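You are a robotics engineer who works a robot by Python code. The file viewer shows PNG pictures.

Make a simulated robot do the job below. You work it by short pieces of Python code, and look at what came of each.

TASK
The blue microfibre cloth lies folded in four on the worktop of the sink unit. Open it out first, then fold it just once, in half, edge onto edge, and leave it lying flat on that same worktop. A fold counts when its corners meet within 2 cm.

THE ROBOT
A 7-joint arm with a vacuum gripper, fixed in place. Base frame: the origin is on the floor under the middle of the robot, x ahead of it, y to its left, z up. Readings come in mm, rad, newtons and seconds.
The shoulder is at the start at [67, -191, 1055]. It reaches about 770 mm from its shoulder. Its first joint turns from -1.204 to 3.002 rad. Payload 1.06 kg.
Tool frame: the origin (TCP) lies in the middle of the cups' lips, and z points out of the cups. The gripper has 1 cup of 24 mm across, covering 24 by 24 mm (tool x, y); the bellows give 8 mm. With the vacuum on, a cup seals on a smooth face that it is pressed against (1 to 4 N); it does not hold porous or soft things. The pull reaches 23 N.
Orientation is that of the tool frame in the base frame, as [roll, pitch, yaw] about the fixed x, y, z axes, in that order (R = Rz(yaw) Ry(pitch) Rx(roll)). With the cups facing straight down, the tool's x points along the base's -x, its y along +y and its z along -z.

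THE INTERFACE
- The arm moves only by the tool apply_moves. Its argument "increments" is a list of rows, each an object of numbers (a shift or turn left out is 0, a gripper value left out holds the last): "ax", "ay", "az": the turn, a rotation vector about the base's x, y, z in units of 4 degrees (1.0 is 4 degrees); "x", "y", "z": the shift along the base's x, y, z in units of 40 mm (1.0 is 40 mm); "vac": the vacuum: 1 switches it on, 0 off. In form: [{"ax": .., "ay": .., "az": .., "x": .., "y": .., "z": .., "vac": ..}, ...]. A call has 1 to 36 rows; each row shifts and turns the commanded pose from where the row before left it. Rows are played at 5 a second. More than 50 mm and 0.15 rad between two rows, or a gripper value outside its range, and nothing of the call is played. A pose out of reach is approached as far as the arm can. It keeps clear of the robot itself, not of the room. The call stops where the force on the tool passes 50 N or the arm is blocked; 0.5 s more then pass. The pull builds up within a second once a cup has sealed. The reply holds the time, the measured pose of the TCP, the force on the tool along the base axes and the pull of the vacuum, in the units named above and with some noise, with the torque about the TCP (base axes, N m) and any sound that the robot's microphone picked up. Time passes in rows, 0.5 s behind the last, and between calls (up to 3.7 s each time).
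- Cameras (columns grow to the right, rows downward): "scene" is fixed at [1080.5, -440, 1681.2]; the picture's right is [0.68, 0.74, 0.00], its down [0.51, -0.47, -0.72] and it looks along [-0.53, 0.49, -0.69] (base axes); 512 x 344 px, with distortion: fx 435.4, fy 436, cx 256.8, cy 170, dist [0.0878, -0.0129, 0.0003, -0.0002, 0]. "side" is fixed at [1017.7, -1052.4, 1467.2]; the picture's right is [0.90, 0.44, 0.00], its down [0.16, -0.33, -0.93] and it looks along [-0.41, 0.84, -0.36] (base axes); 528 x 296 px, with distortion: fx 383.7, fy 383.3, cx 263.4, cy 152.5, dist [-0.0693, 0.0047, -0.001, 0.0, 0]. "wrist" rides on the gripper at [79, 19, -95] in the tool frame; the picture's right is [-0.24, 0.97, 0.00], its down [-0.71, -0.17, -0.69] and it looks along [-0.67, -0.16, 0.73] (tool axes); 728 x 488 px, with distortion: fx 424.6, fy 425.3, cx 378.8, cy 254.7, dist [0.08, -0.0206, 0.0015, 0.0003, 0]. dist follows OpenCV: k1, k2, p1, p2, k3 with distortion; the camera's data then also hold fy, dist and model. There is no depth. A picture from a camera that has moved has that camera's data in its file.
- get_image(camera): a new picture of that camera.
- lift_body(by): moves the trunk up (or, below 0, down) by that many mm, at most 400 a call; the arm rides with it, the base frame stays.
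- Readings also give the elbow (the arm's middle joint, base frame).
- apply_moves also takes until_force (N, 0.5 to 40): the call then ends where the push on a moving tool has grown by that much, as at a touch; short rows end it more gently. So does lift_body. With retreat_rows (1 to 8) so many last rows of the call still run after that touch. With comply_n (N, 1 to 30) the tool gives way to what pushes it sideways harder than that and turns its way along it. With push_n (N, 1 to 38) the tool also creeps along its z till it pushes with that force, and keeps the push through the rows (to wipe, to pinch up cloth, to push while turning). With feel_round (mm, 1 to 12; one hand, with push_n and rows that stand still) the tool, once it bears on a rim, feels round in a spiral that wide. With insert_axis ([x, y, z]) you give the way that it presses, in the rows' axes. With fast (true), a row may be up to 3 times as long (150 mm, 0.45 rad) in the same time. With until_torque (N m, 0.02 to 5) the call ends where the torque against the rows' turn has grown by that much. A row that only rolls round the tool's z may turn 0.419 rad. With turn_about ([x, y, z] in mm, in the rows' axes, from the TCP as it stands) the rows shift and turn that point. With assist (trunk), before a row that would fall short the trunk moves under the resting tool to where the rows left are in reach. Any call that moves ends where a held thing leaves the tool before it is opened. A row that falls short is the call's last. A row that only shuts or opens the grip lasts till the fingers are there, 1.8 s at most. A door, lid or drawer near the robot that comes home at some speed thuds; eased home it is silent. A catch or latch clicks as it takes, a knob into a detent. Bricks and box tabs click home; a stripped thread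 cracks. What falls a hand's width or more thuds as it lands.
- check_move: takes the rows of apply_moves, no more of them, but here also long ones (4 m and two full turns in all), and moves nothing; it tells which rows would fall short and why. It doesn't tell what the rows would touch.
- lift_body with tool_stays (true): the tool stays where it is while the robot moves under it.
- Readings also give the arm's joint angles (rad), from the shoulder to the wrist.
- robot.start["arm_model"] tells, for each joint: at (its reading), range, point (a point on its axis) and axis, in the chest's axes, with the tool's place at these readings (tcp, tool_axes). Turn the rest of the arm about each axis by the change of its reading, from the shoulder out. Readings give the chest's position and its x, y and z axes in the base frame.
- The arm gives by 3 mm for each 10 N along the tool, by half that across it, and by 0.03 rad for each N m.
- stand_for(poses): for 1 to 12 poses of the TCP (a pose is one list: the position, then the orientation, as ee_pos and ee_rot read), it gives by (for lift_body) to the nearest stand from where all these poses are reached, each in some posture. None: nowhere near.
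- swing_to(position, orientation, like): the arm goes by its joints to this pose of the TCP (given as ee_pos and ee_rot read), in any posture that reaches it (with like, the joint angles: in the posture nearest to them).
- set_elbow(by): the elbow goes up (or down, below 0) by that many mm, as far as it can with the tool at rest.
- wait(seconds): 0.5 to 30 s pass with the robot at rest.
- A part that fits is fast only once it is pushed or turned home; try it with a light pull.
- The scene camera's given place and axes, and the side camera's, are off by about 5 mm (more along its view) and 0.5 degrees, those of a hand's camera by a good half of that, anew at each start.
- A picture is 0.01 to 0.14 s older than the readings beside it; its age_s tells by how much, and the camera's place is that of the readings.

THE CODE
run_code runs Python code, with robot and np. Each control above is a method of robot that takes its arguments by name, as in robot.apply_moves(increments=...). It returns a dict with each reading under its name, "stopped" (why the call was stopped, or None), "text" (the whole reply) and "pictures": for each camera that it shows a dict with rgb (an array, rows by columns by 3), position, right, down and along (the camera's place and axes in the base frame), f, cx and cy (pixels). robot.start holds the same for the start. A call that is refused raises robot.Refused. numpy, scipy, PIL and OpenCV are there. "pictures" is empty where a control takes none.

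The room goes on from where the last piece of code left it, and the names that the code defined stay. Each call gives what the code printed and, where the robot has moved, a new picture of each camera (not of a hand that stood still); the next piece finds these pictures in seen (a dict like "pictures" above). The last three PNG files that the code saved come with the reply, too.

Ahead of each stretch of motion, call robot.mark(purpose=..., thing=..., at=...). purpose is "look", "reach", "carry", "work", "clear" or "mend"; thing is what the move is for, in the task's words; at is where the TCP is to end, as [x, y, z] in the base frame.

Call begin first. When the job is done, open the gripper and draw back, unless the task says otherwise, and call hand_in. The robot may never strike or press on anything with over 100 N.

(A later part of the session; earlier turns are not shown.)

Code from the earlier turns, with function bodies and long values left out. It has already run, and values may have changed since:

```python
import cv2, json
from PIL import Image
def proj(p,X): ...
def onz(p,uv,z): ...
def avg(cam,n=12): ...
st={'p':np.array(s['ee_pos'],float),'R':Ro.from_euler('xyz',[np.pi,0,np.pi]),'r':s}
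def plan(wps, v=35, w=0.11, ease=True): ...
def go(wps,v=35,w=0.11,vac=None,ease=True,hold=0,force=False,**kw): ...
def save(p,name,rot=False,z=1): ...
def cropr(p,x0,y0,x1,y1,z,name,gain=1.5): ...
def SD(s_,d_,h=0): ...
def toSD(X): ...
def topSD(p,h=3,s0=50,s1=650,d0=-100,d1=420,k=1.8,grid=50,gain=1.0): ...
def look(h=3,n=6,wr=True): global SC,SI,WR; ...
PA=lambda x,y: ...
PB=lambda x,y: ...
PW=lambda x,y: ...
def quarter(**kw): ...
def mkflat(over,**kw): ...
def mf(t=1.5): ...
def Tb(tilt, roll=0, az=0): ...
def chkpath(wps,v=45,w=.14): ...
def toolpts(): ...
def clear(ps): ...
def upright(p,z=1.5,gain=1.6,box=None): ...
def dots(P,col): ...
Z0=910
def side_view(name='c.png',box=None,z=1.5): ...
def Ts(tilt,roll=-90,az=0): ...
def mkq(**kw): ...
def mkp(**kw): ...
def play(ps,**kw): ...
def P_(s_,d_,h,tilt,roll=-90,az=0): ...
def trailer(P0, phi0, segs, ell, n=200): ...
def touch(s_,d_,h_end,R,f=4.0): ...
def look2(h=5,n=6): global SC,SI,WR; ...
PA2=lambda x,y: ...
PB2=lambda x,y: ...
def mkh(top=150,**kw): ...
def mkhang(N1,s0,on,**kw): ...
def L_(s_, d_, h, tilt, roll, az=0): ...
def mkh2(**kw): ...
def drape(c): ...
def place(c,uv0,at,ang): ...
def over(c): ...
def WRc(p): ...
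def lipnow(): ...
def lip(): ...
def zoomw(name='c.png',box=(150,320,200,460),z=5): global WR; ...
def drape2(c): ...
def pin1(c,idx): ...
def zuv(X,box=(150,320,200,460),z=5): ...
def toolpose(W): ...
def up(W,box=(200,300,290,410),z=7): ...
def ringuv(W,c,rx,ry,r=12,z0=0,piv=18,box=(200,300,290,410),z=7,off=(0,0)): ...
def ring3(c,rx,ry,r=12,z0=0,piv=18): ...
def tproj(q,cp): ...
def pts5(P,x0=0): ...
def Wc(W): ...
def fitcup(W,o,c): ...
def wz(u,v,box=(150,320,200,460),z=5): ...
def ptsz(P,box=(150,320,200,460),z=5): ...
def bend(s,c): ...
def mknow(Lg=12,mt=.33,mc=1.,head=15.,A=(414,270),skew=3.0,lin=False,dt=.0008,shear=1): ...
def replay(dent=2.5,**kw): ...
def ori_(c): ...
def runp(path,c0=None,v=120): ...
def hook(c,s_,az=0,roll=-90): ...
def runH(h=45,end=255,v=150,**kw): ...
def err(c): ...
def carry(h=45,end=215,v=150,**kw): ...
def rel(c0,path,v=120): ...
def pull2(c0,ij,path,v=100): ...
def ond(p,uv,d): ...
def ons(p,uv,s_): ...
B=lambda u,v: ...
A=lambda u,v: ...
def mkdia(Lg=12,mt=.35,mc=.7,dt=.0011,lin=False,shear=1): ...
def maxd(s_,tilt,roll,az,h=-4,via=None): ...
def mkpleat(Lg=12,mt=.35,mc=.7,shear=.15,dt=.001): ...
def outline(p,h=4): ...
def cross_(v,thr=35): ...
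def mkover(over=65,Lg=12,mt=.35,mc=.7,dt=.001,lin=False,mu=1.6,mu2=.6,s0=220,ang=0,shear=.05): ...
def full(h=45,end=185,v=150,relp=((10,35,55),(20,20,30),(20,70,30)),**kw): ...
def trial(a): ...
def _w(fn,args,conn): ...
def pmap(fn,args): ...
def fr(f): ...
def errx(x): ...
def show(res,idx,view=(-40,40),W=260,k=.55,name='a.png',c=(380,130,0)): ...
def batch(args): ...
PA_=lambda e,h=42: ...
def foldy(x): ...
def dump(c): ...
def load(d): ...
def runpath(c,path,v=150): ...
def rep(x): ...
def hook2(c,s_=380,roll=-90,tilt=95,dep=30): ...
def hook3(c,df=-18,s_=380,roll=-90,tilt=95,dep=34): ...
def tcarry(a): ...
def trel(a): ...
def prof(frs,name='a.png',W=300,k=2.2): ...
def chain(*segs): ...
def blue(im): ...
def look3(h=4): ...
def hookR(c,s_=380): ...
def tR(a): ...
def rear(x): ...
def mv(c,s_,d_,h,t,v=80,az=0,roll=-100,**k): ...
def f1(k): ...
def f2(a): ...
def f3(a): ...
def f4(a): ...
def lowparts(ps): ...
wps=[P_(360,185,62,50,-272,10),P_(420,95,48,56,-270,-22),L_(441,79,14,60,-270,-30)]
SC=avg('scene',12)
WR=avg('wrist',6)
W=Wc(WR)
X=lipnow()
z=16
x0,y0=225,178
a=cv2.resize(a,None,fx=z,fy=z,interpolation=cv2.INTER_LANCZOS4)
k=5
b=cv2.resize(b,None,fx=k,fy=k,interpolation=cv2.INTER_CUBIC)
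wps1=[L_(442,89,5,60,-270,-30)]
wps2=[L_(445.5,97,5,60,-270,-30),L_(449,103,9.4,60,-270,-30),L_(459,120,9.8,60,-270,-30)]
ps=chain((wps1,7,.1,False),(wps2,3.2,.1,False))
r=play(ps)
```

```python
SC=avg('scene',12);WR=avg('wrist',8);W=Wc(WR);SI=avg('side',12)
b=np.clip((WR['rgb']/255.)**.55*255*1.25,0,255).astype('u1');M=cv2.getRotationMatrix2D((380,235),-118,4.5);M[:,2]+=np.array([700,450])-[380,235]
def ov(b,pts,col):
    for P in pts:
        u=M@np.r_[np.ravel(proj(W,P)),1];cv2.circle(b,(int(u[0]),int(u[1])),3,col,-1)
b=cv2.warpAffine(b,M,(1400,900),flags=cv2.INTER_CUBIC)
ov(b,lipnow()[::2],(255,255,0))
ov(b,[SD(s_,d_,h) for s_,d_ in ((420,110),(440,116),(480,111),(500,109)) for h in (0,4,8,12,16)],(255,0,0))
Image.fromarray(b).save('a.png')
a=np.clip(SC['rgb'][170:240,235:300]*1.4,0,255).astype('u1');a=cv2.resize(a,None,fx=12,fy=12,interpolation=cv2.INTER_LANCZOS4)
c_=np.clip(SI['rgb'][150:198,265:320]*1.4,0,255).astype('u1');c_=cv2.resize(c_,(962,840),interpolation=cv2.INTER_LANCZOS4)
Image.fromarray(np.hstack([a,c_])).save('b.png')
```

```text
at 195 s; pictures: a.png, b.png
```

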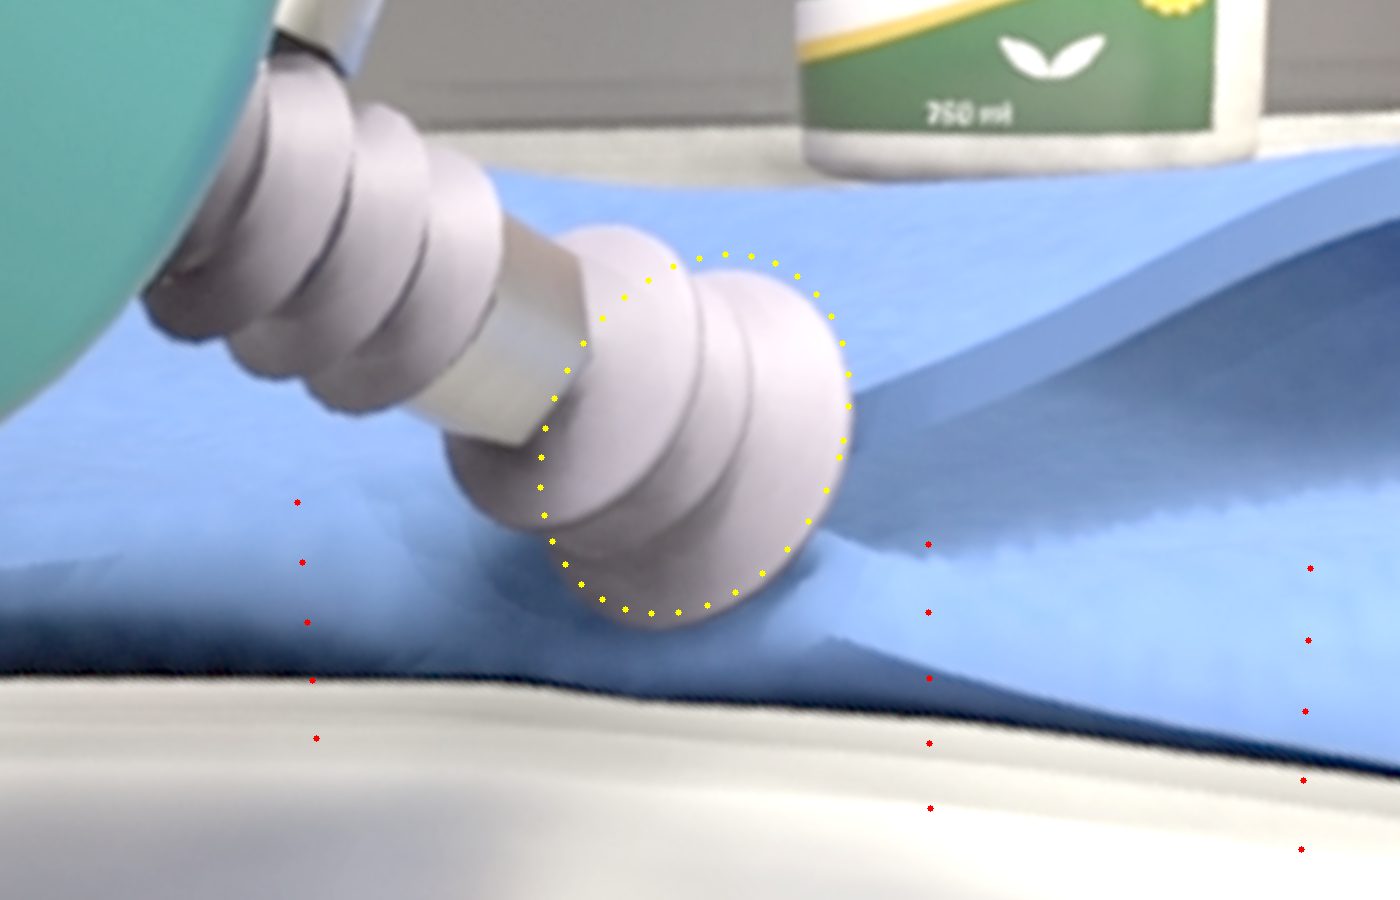

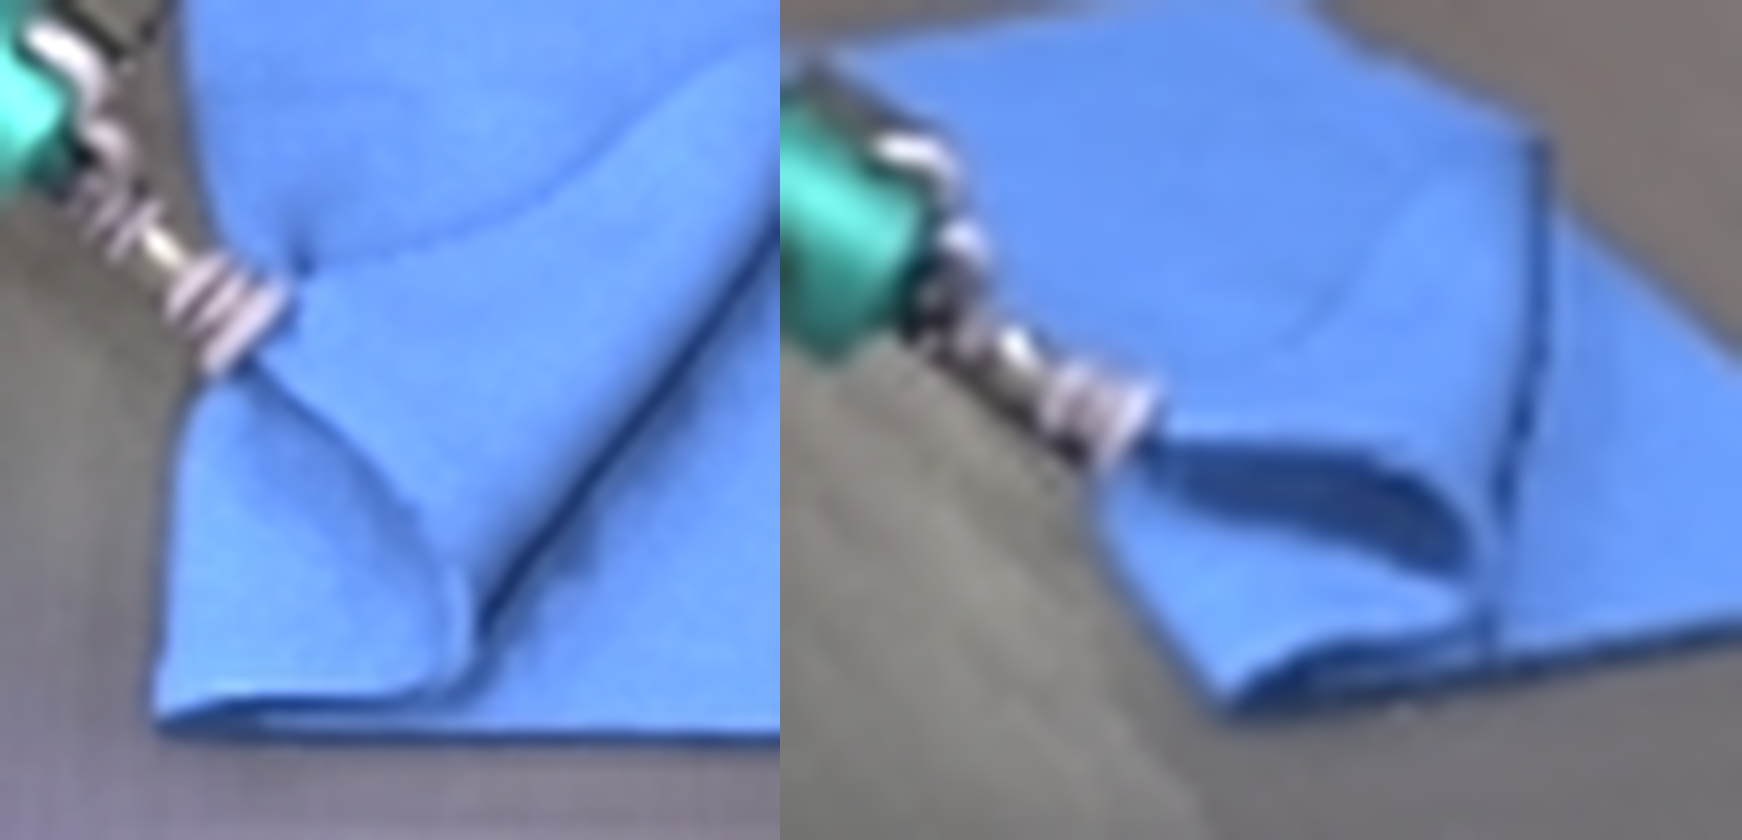

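```python
wps=[L_(459.7,121.3,17,63,-267,-30),L_(463,127,21.5,67,-263,-30),L_(468,135.5,22.5,68,-262,-30)]
ps=plan(wps,v=4,w=.05)
print(clear(ps),lowparts(ps),len(ps))
robot.mark(purpose="work",thing="blue microfibre cloth",at=wps[-1][0].round().tolist())
r=play(ps); print(toSD(r['elbow']),lip())
look2(8)
```

```text
(11.5, 0, [0.0, 12.0, 0.0]) (np.float64(29.2), 0, [72.0, 42.0, -88.0], [476.0, 5.0, 29.0]) 8
{'stopped': None, 'time_s': 196.7, 'ee_pos': [583.3, 32.7, 944.1], 'ee_rot': [-1.952, -0.124, -1.253], 'contact_force': [0.6, 0.2, 0.4], 'pull': 0.1, 'joint angles': [1.649, 0.367, -1.028, 1.794, -2.861, 1.243, 2.351], 'elbow': [335.3, -278.7, 946.9]}
  > joints allow a turn about the tool's z of: [0.698, -6.283]
at [470.7 136.5  34.1]
[ 515.5 -259.1   36.9] [468.7 132.5  23. ]
at 197 s; pictures: scene, wrist, side, a.png, b.png, c.png
```

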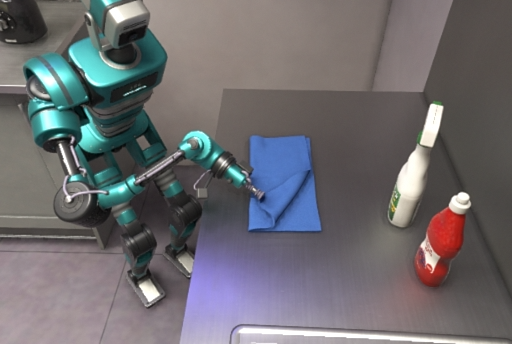

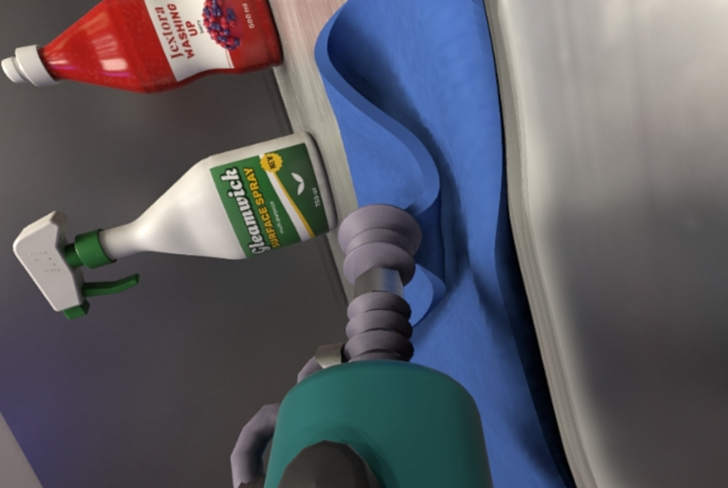

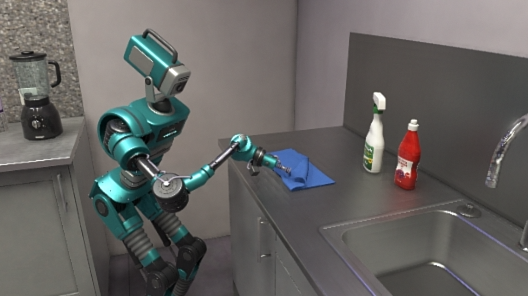

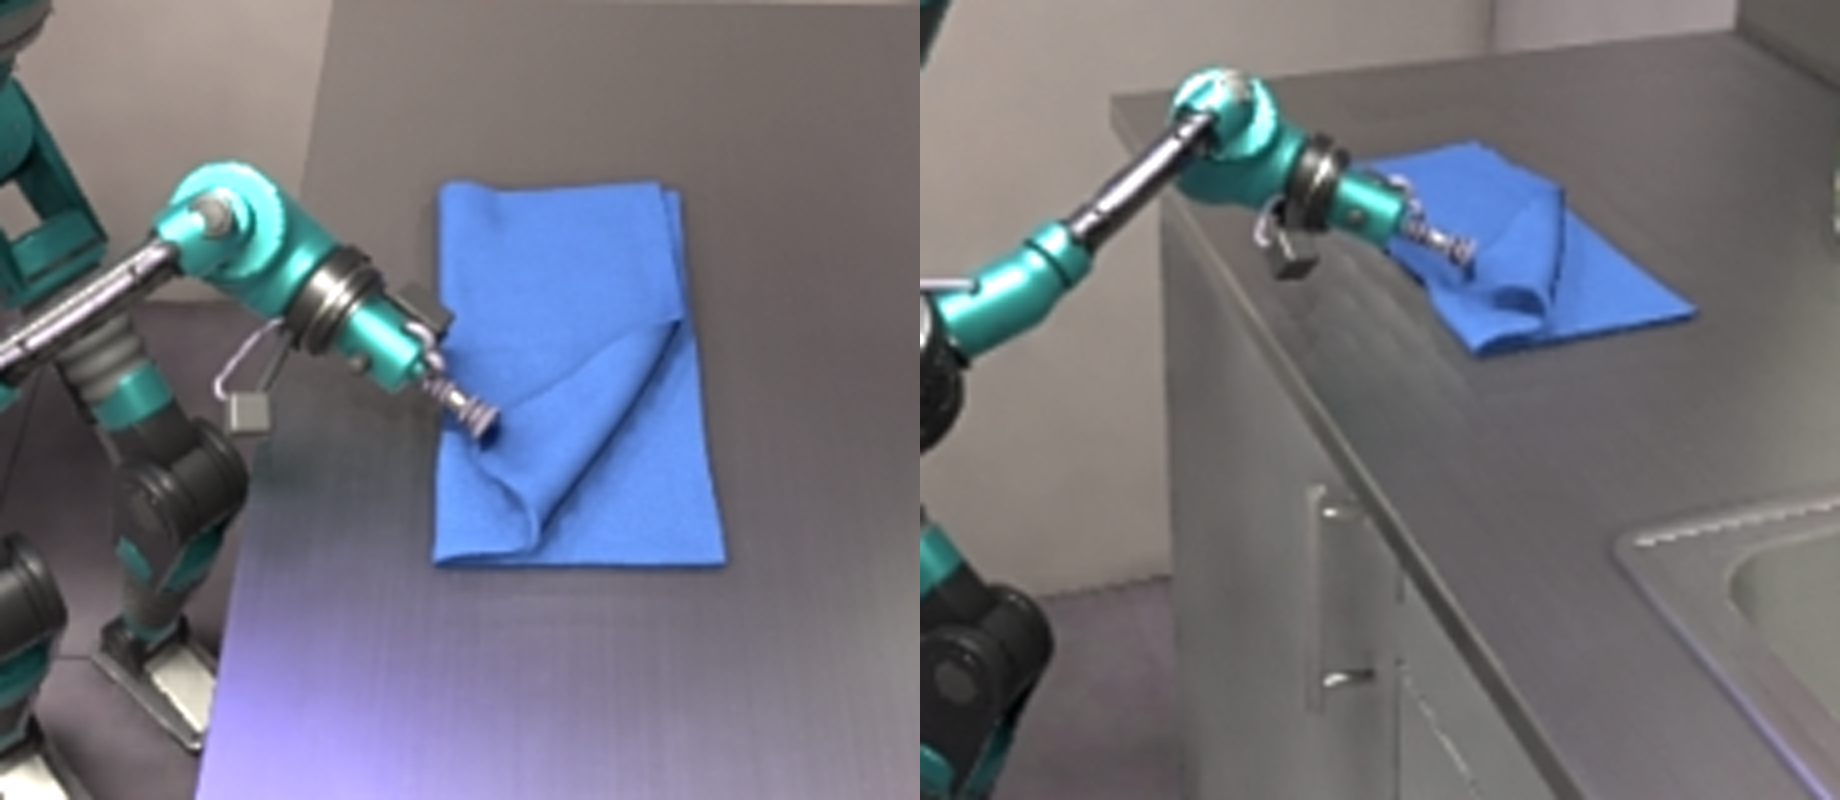

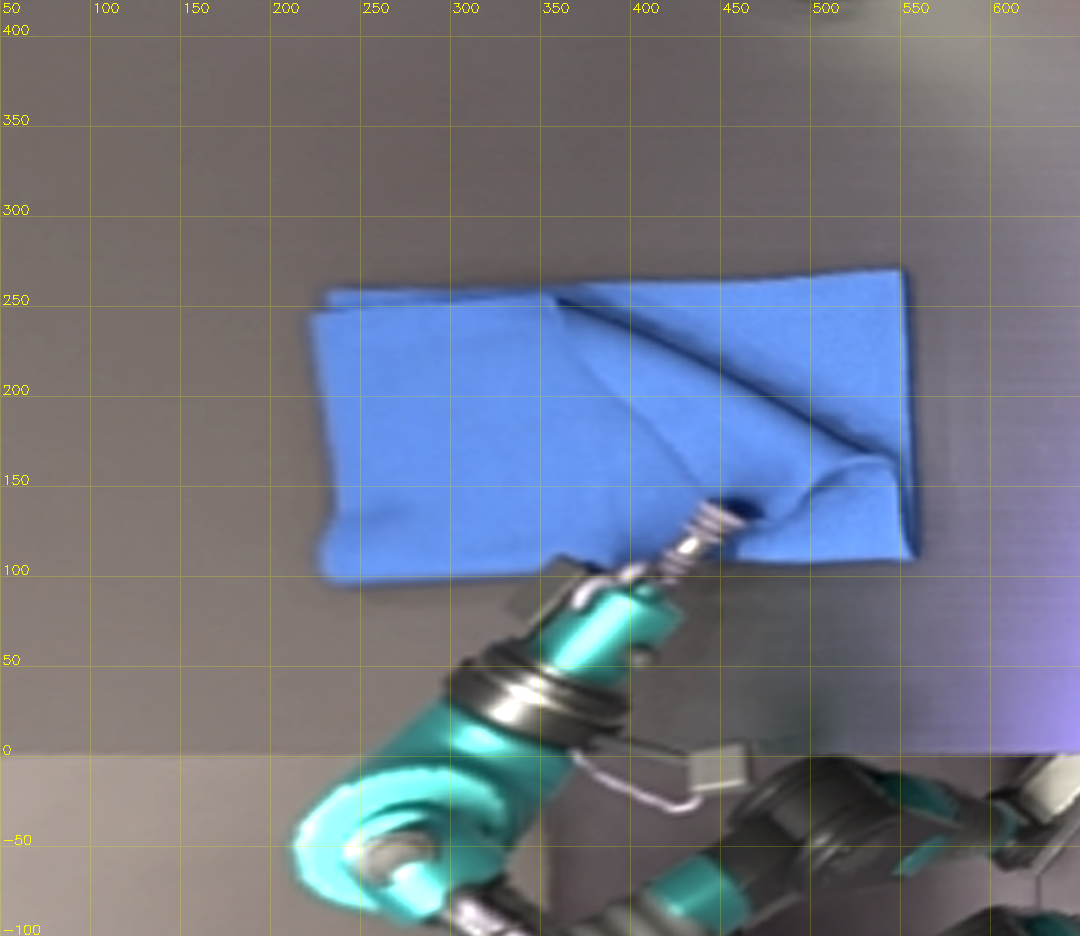

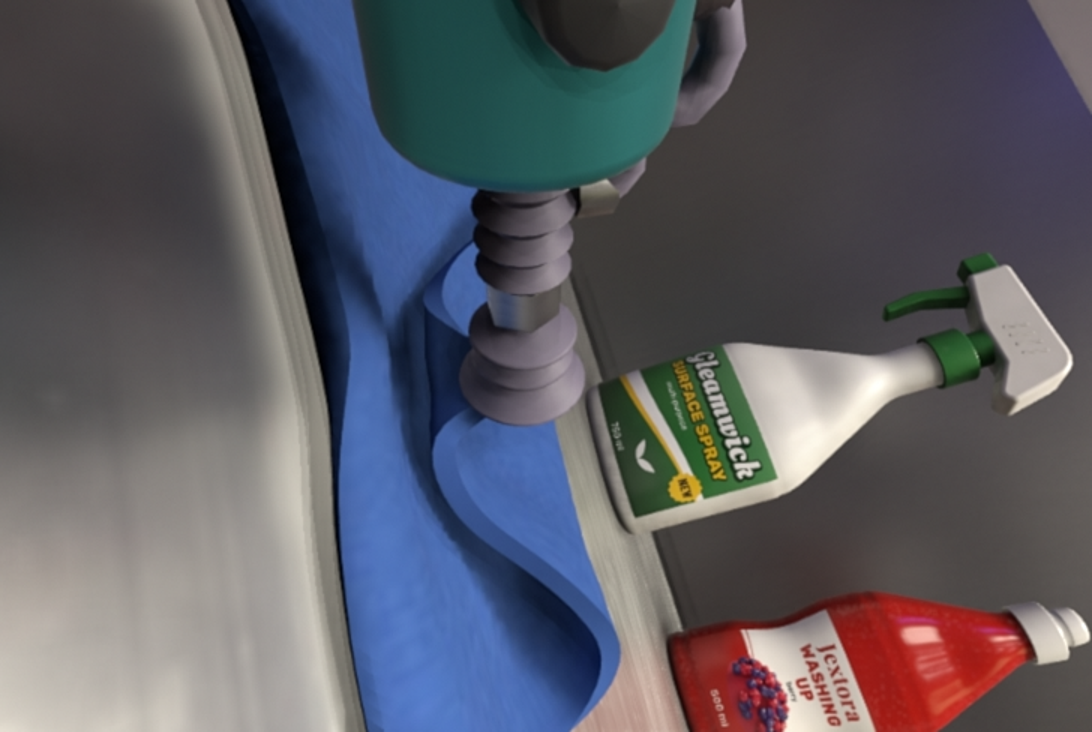

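```python
wps=[L_(466.5,133,17,66,-263,-30),L_(467.5,135,13,65,-263,-30),L_(473.5,145.5,11.8,65,-263,-30)]
ps=plan(wps,v=4,w=.05)
print(clear(ps),lowparts(ps),len(ps))
robot.mark(purpose="work",thing="blue microfibre cloth",at=wps[-1][0].round().tolist())
r=play(ps); print(toSD(r['elbow']),lip())
look2(8)
def wz(k=2.6,name='c.png'):
    W=Wc(WR);a0=np.ravel(proj(W,st['r']['ee_pos']));a1=np.ravel(proj(W,np.array(st['r']['ee_pos'])+[0,0,10]));an=np.degrees(np.arctan2(*(a1-a0)[::-1]))+90
    b=np.clip((WR['rgb']/255.)**.6*255*1.2,0,255).astype('u1');M=cv2.getRotationMatrix2D((380,235),an,k);M[:,2]+=np.array([600,400])-[380,235]
    Image.fromarray(cv2.warpAffine(b,M,(1300,800),flags=cv2.INTER_CUBIC)).save(name)
wz()
```

```text
(11.9, 6, [0.0, 12.0, 0.0]) (np.float64(23.7), 6, [-44.0, 16.0, -48.0], [414.0, 125.0, 24.0]) 7
{'stopped': None, 'time_s': 198.4, 'ee_pos': [597.4, 35.2, 933.2], 'ee_rot': [-2.002, -0.106, -1.255], 'contact_force': [-0.9, -0.4, 0.2], 'pull': 0.0, 'joint angles': [1.648, 0.335, -1.018, 1.705, -2.826, 1.216, 2.321], 'elbow': [338.0, -267.9, 948.3]}
  > joints allow a turn about the tool's z of: [0.698, -6.283]
at [478.9 148.2  23.2]
[ 509.8 -249.5   38.3] [476.4 143.8  12.3]
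at 198 s; pictures: scene, wrist, side, a.png, b.png, c.png
```

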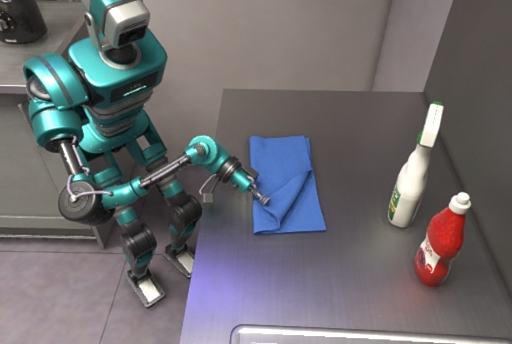

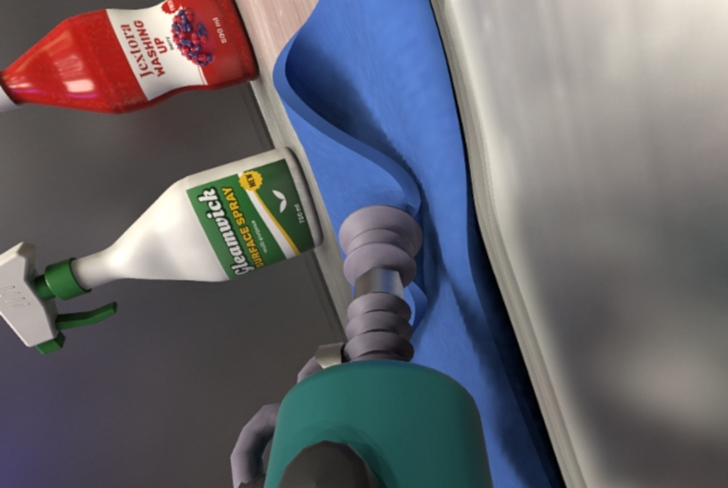

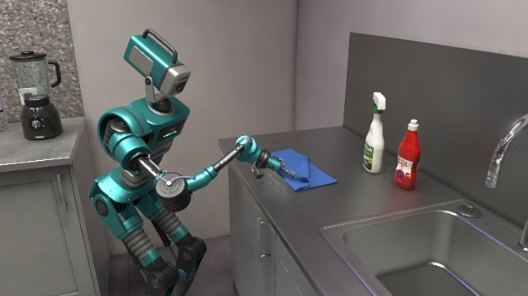

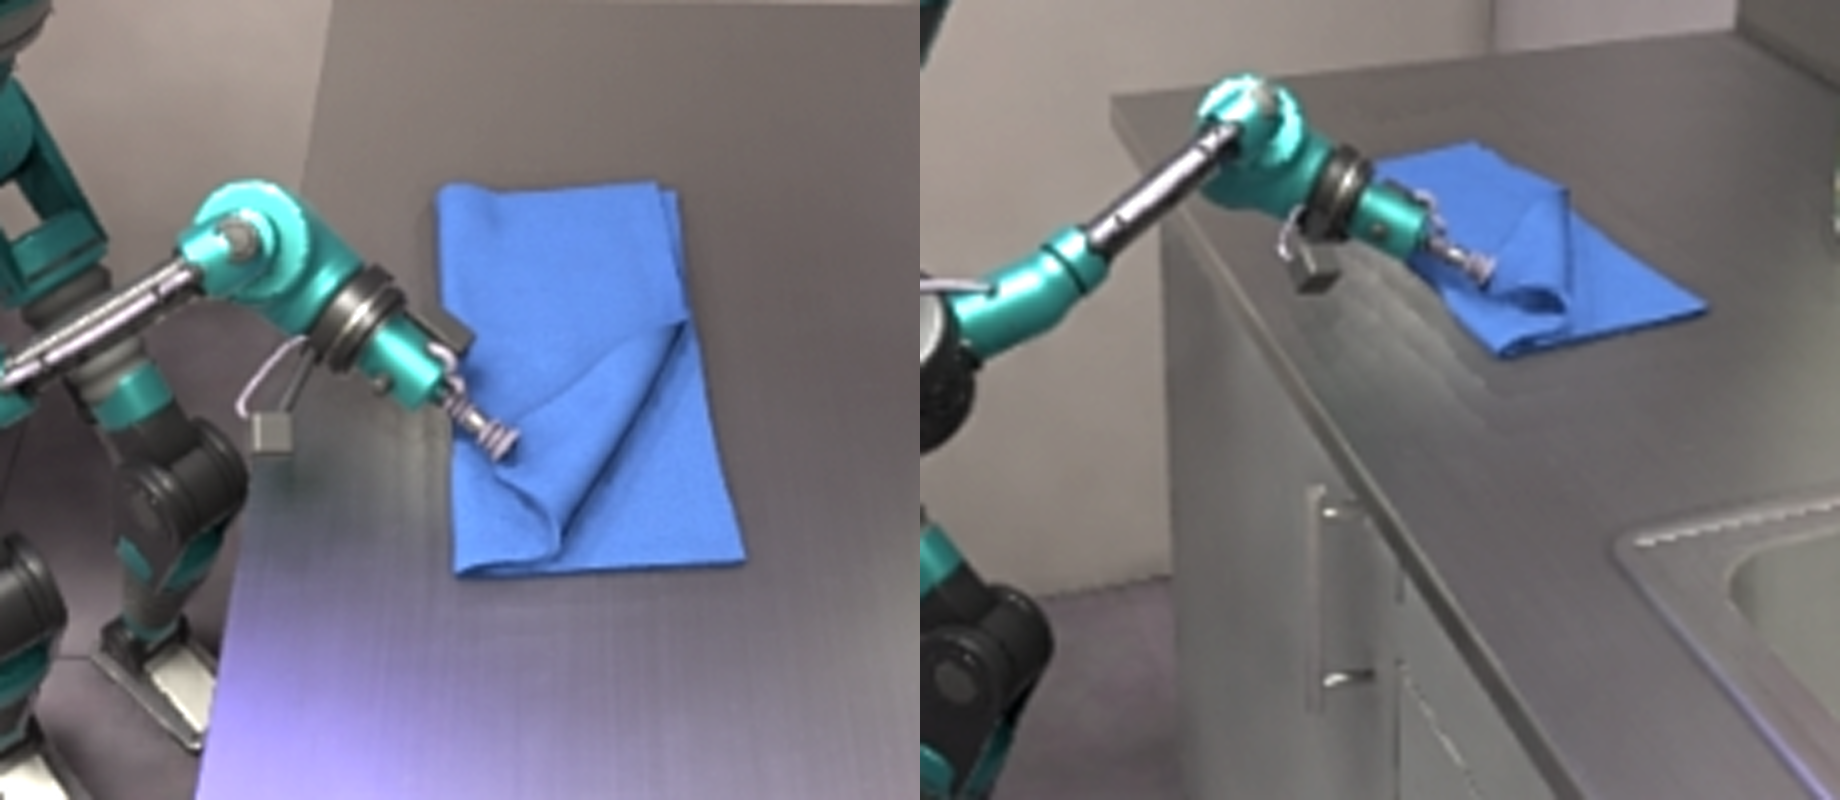

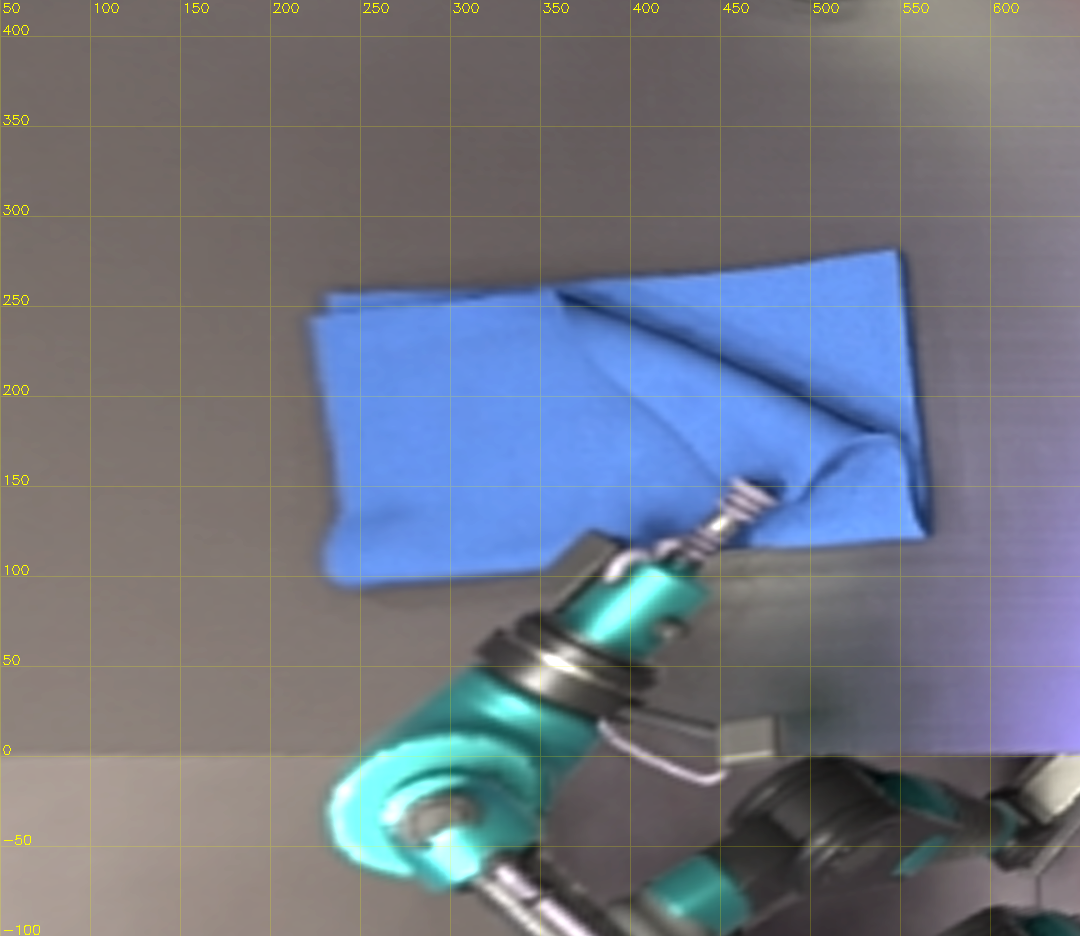

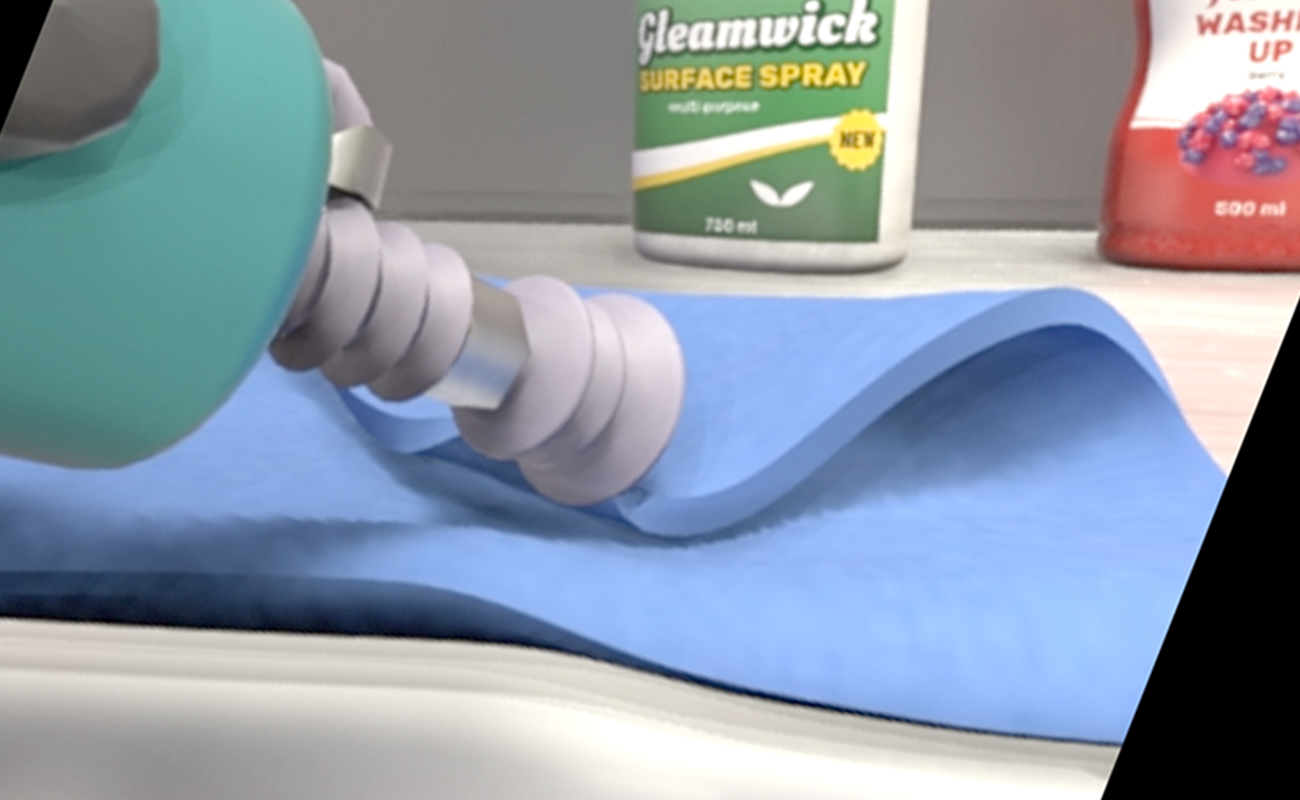

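```python
wps=[L_(472,143,21,65,-263,-30),L_(464,130,32,62,-263,-30),P_(430,160,52,48,-262,-36),P_(378,212,42,30,-258,-42)]
ps=chain((wps[:2],7,.1,False),(wps[2:],16,.1))
print(clear(ps),lowparts(ps),len(ps))
robot.mark(purpose="mend",thing="blue microfibre cloth",at=wps[-1][0].round().tolist())
r=play(ps); print(toSD(r['elbow']),lip())
look2(8);wz(1.8)
```

```text
(18.5, 0, [0.0, 12.0, 0.0]) (np.float64(30.3), 0, [-44.0, 16.0, -48.0], [413.0, 124.0, 30.0]) 13
{'stopped': None, 'time_s': 201.5, 'ee_pos': [570.5, 150.0, 951.3], 'ee_rot': [-2.628, -0.099, -1.333], 'contact_force': [0.1, 0.6, 0.0], 'pull': 0.1, 'joint angles': [2.014, -0.216, -1.056, 0.881, -2.398, 1.592, 2.232], 'elbow': [356.9, -101.5, 1046.8]}
  > joints allow a turn about the tool's z of: [0.873, -5.236]
at [378.7 210.4  41.3]
[ 405.5 -118.5  136.8] [371.8 202.5  35.3]
at 201 s; pictures: scene, wrist, side, a.png, b.png, c.png
```

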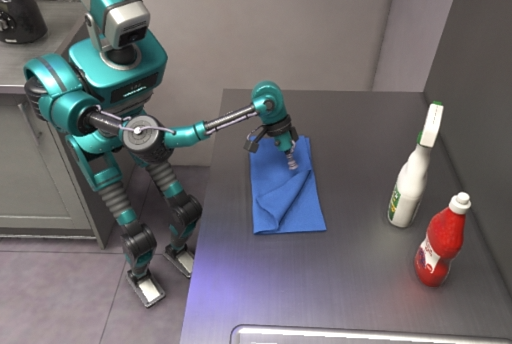

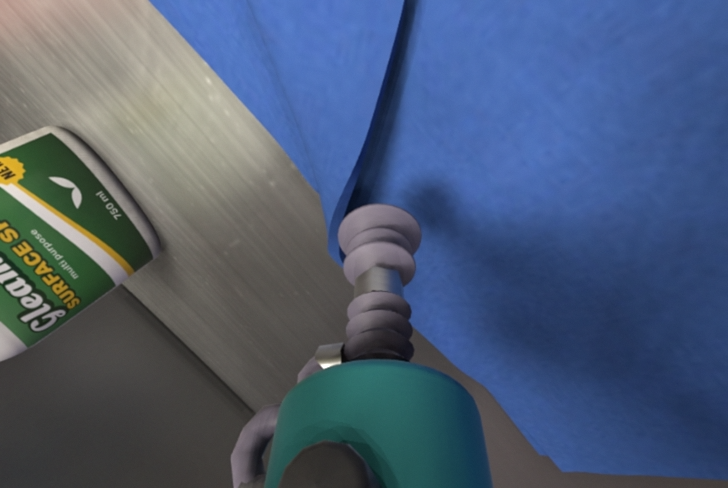

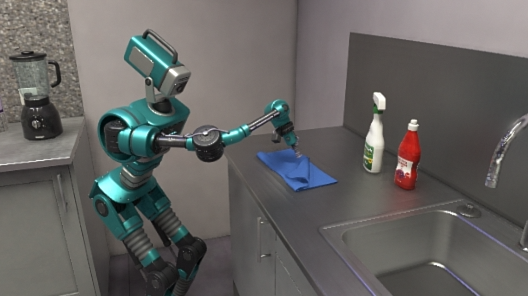

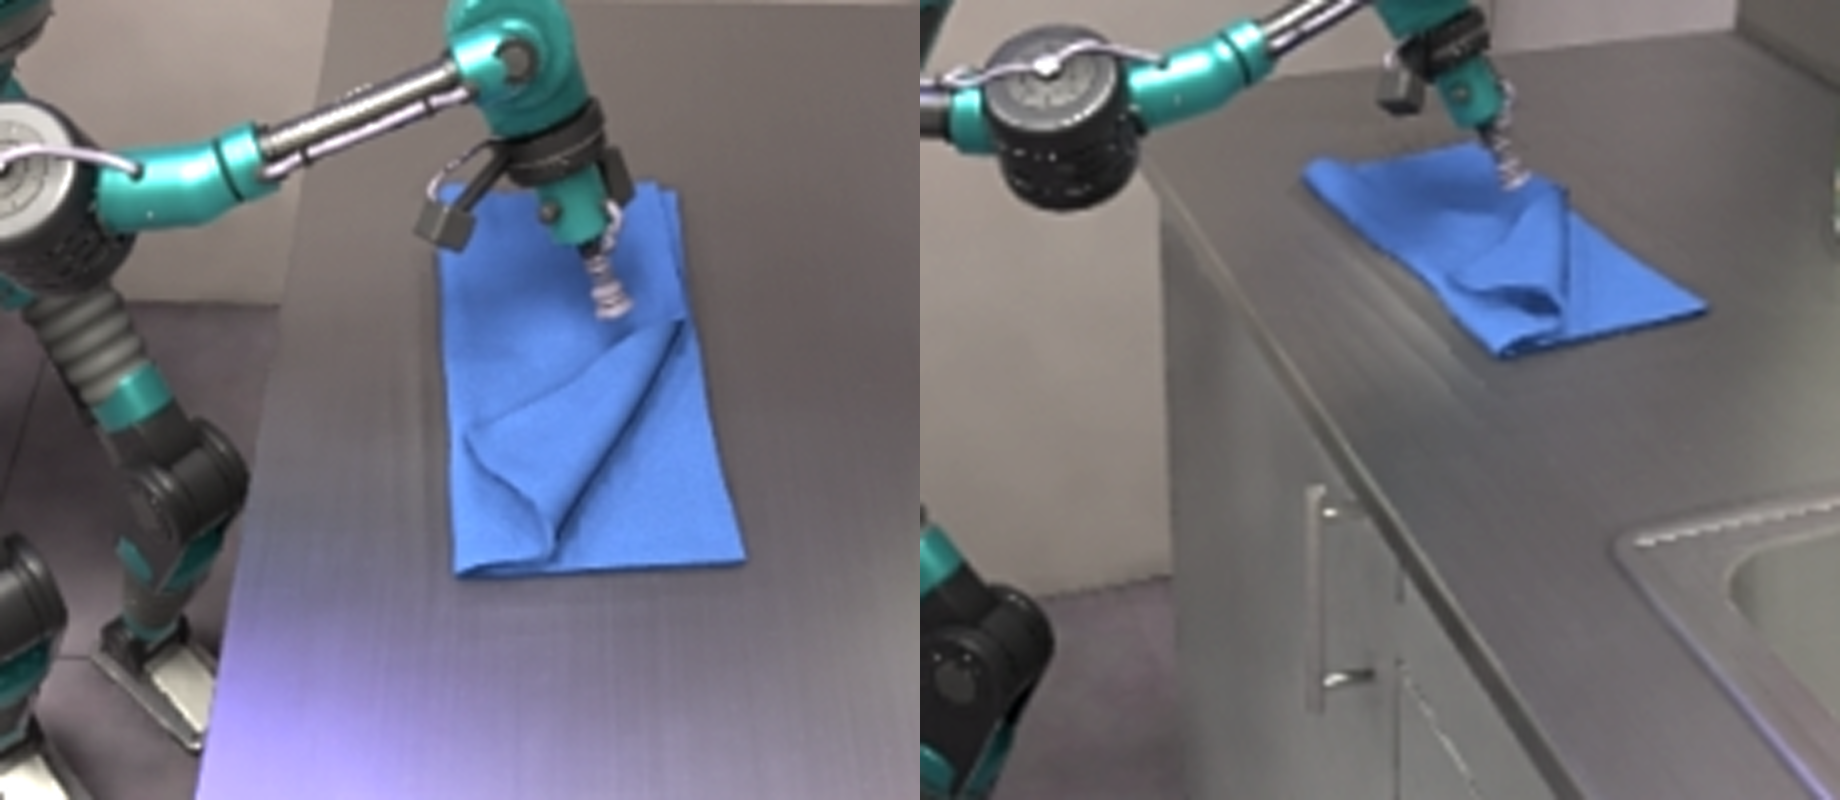

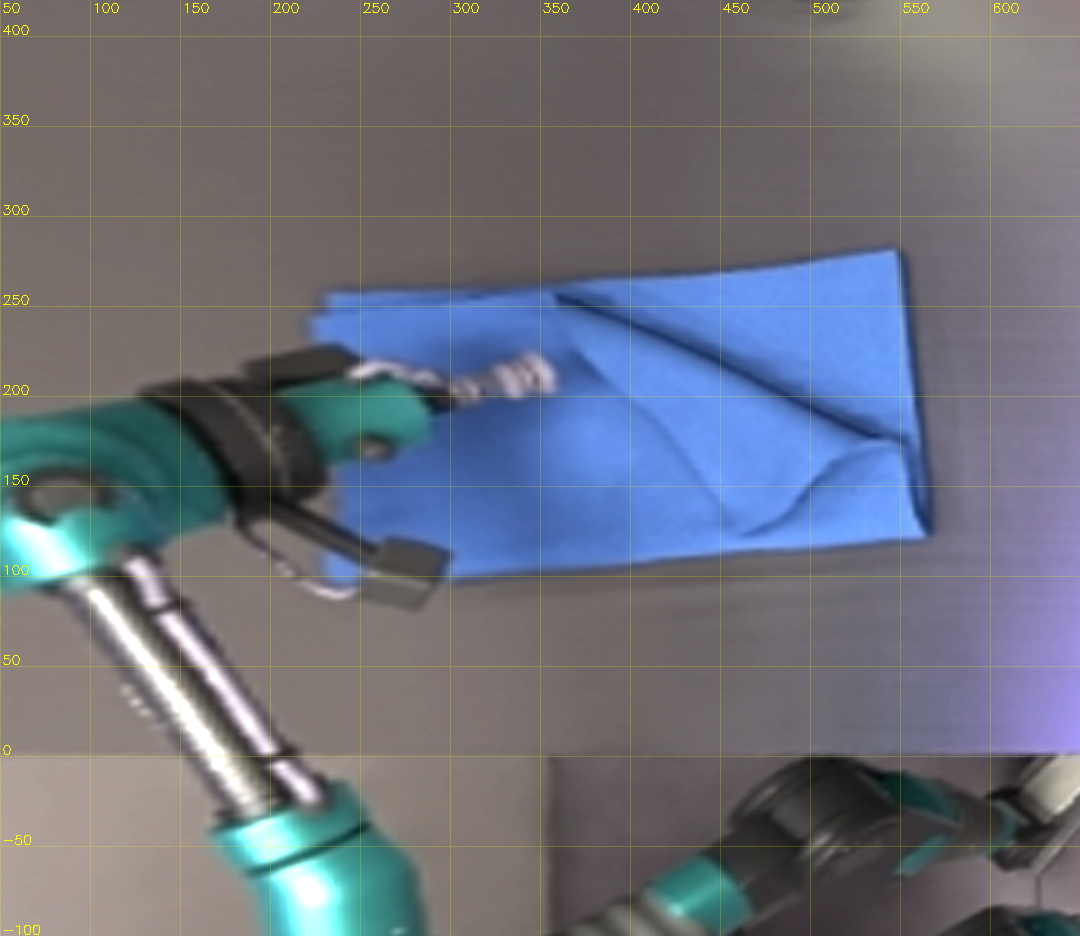

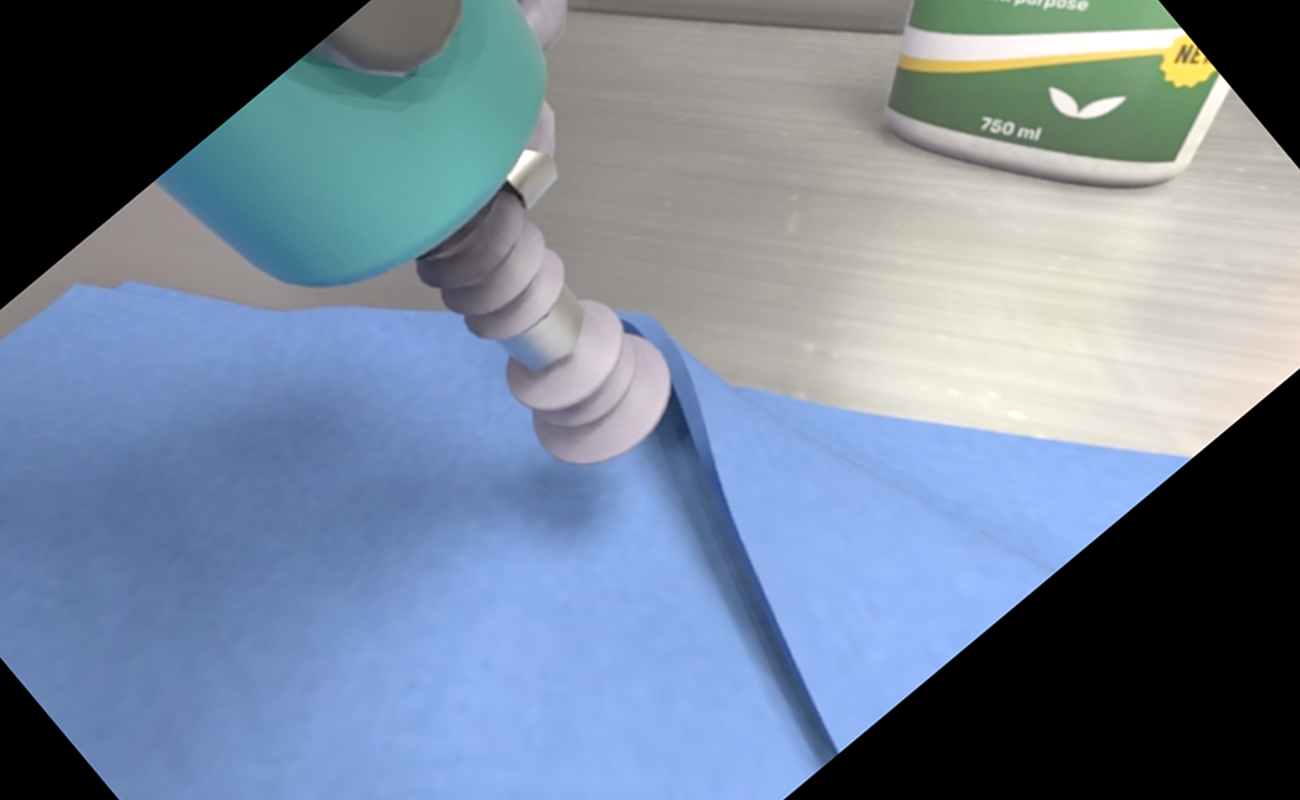

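```python
SC=avg('scene',16);SI=avg('side',16);WR=avg('wrist',6);W=Wc(WR)
z=14;x0,y0=250,160
g=SC['rgb'][y0:y0+76,x0:x0+72].astype(float)
a=np.clip((g[...,2]-120)*2.6,0,255).astype('u1');a=cv2.resize(a,None,fx=z,fy=z,interpolation=cv2.INTER_LANCZOS4)
g=SI['rgb'][150:196,280:340].astype(float);c_=np.clip((g[...,2]-70)*1.9,0,255).astype('u1');c_=cv2.resize(c_,None,fx=z,fy=z,interpolation=cv2.INTER_LANCZOS4)
Image.fromarray(np.hstack([a,np.vstack([c_,np.zeros((a.shape[0]-c_.shape[0],c_.shape[1]),'u1')])])).save('a.png')
b=np.clip((WR['rgb']/255.)**.6*255*1.2,0,255).astype('u1')[0:300,280:460];Image.fromarray(cv2.resize(b,None,fx=4,fy=4,interpolation=cv2.INTER_CUBIC)).save('b.png')
```

```text
at 201 s; pictures: a.png, b.png
```

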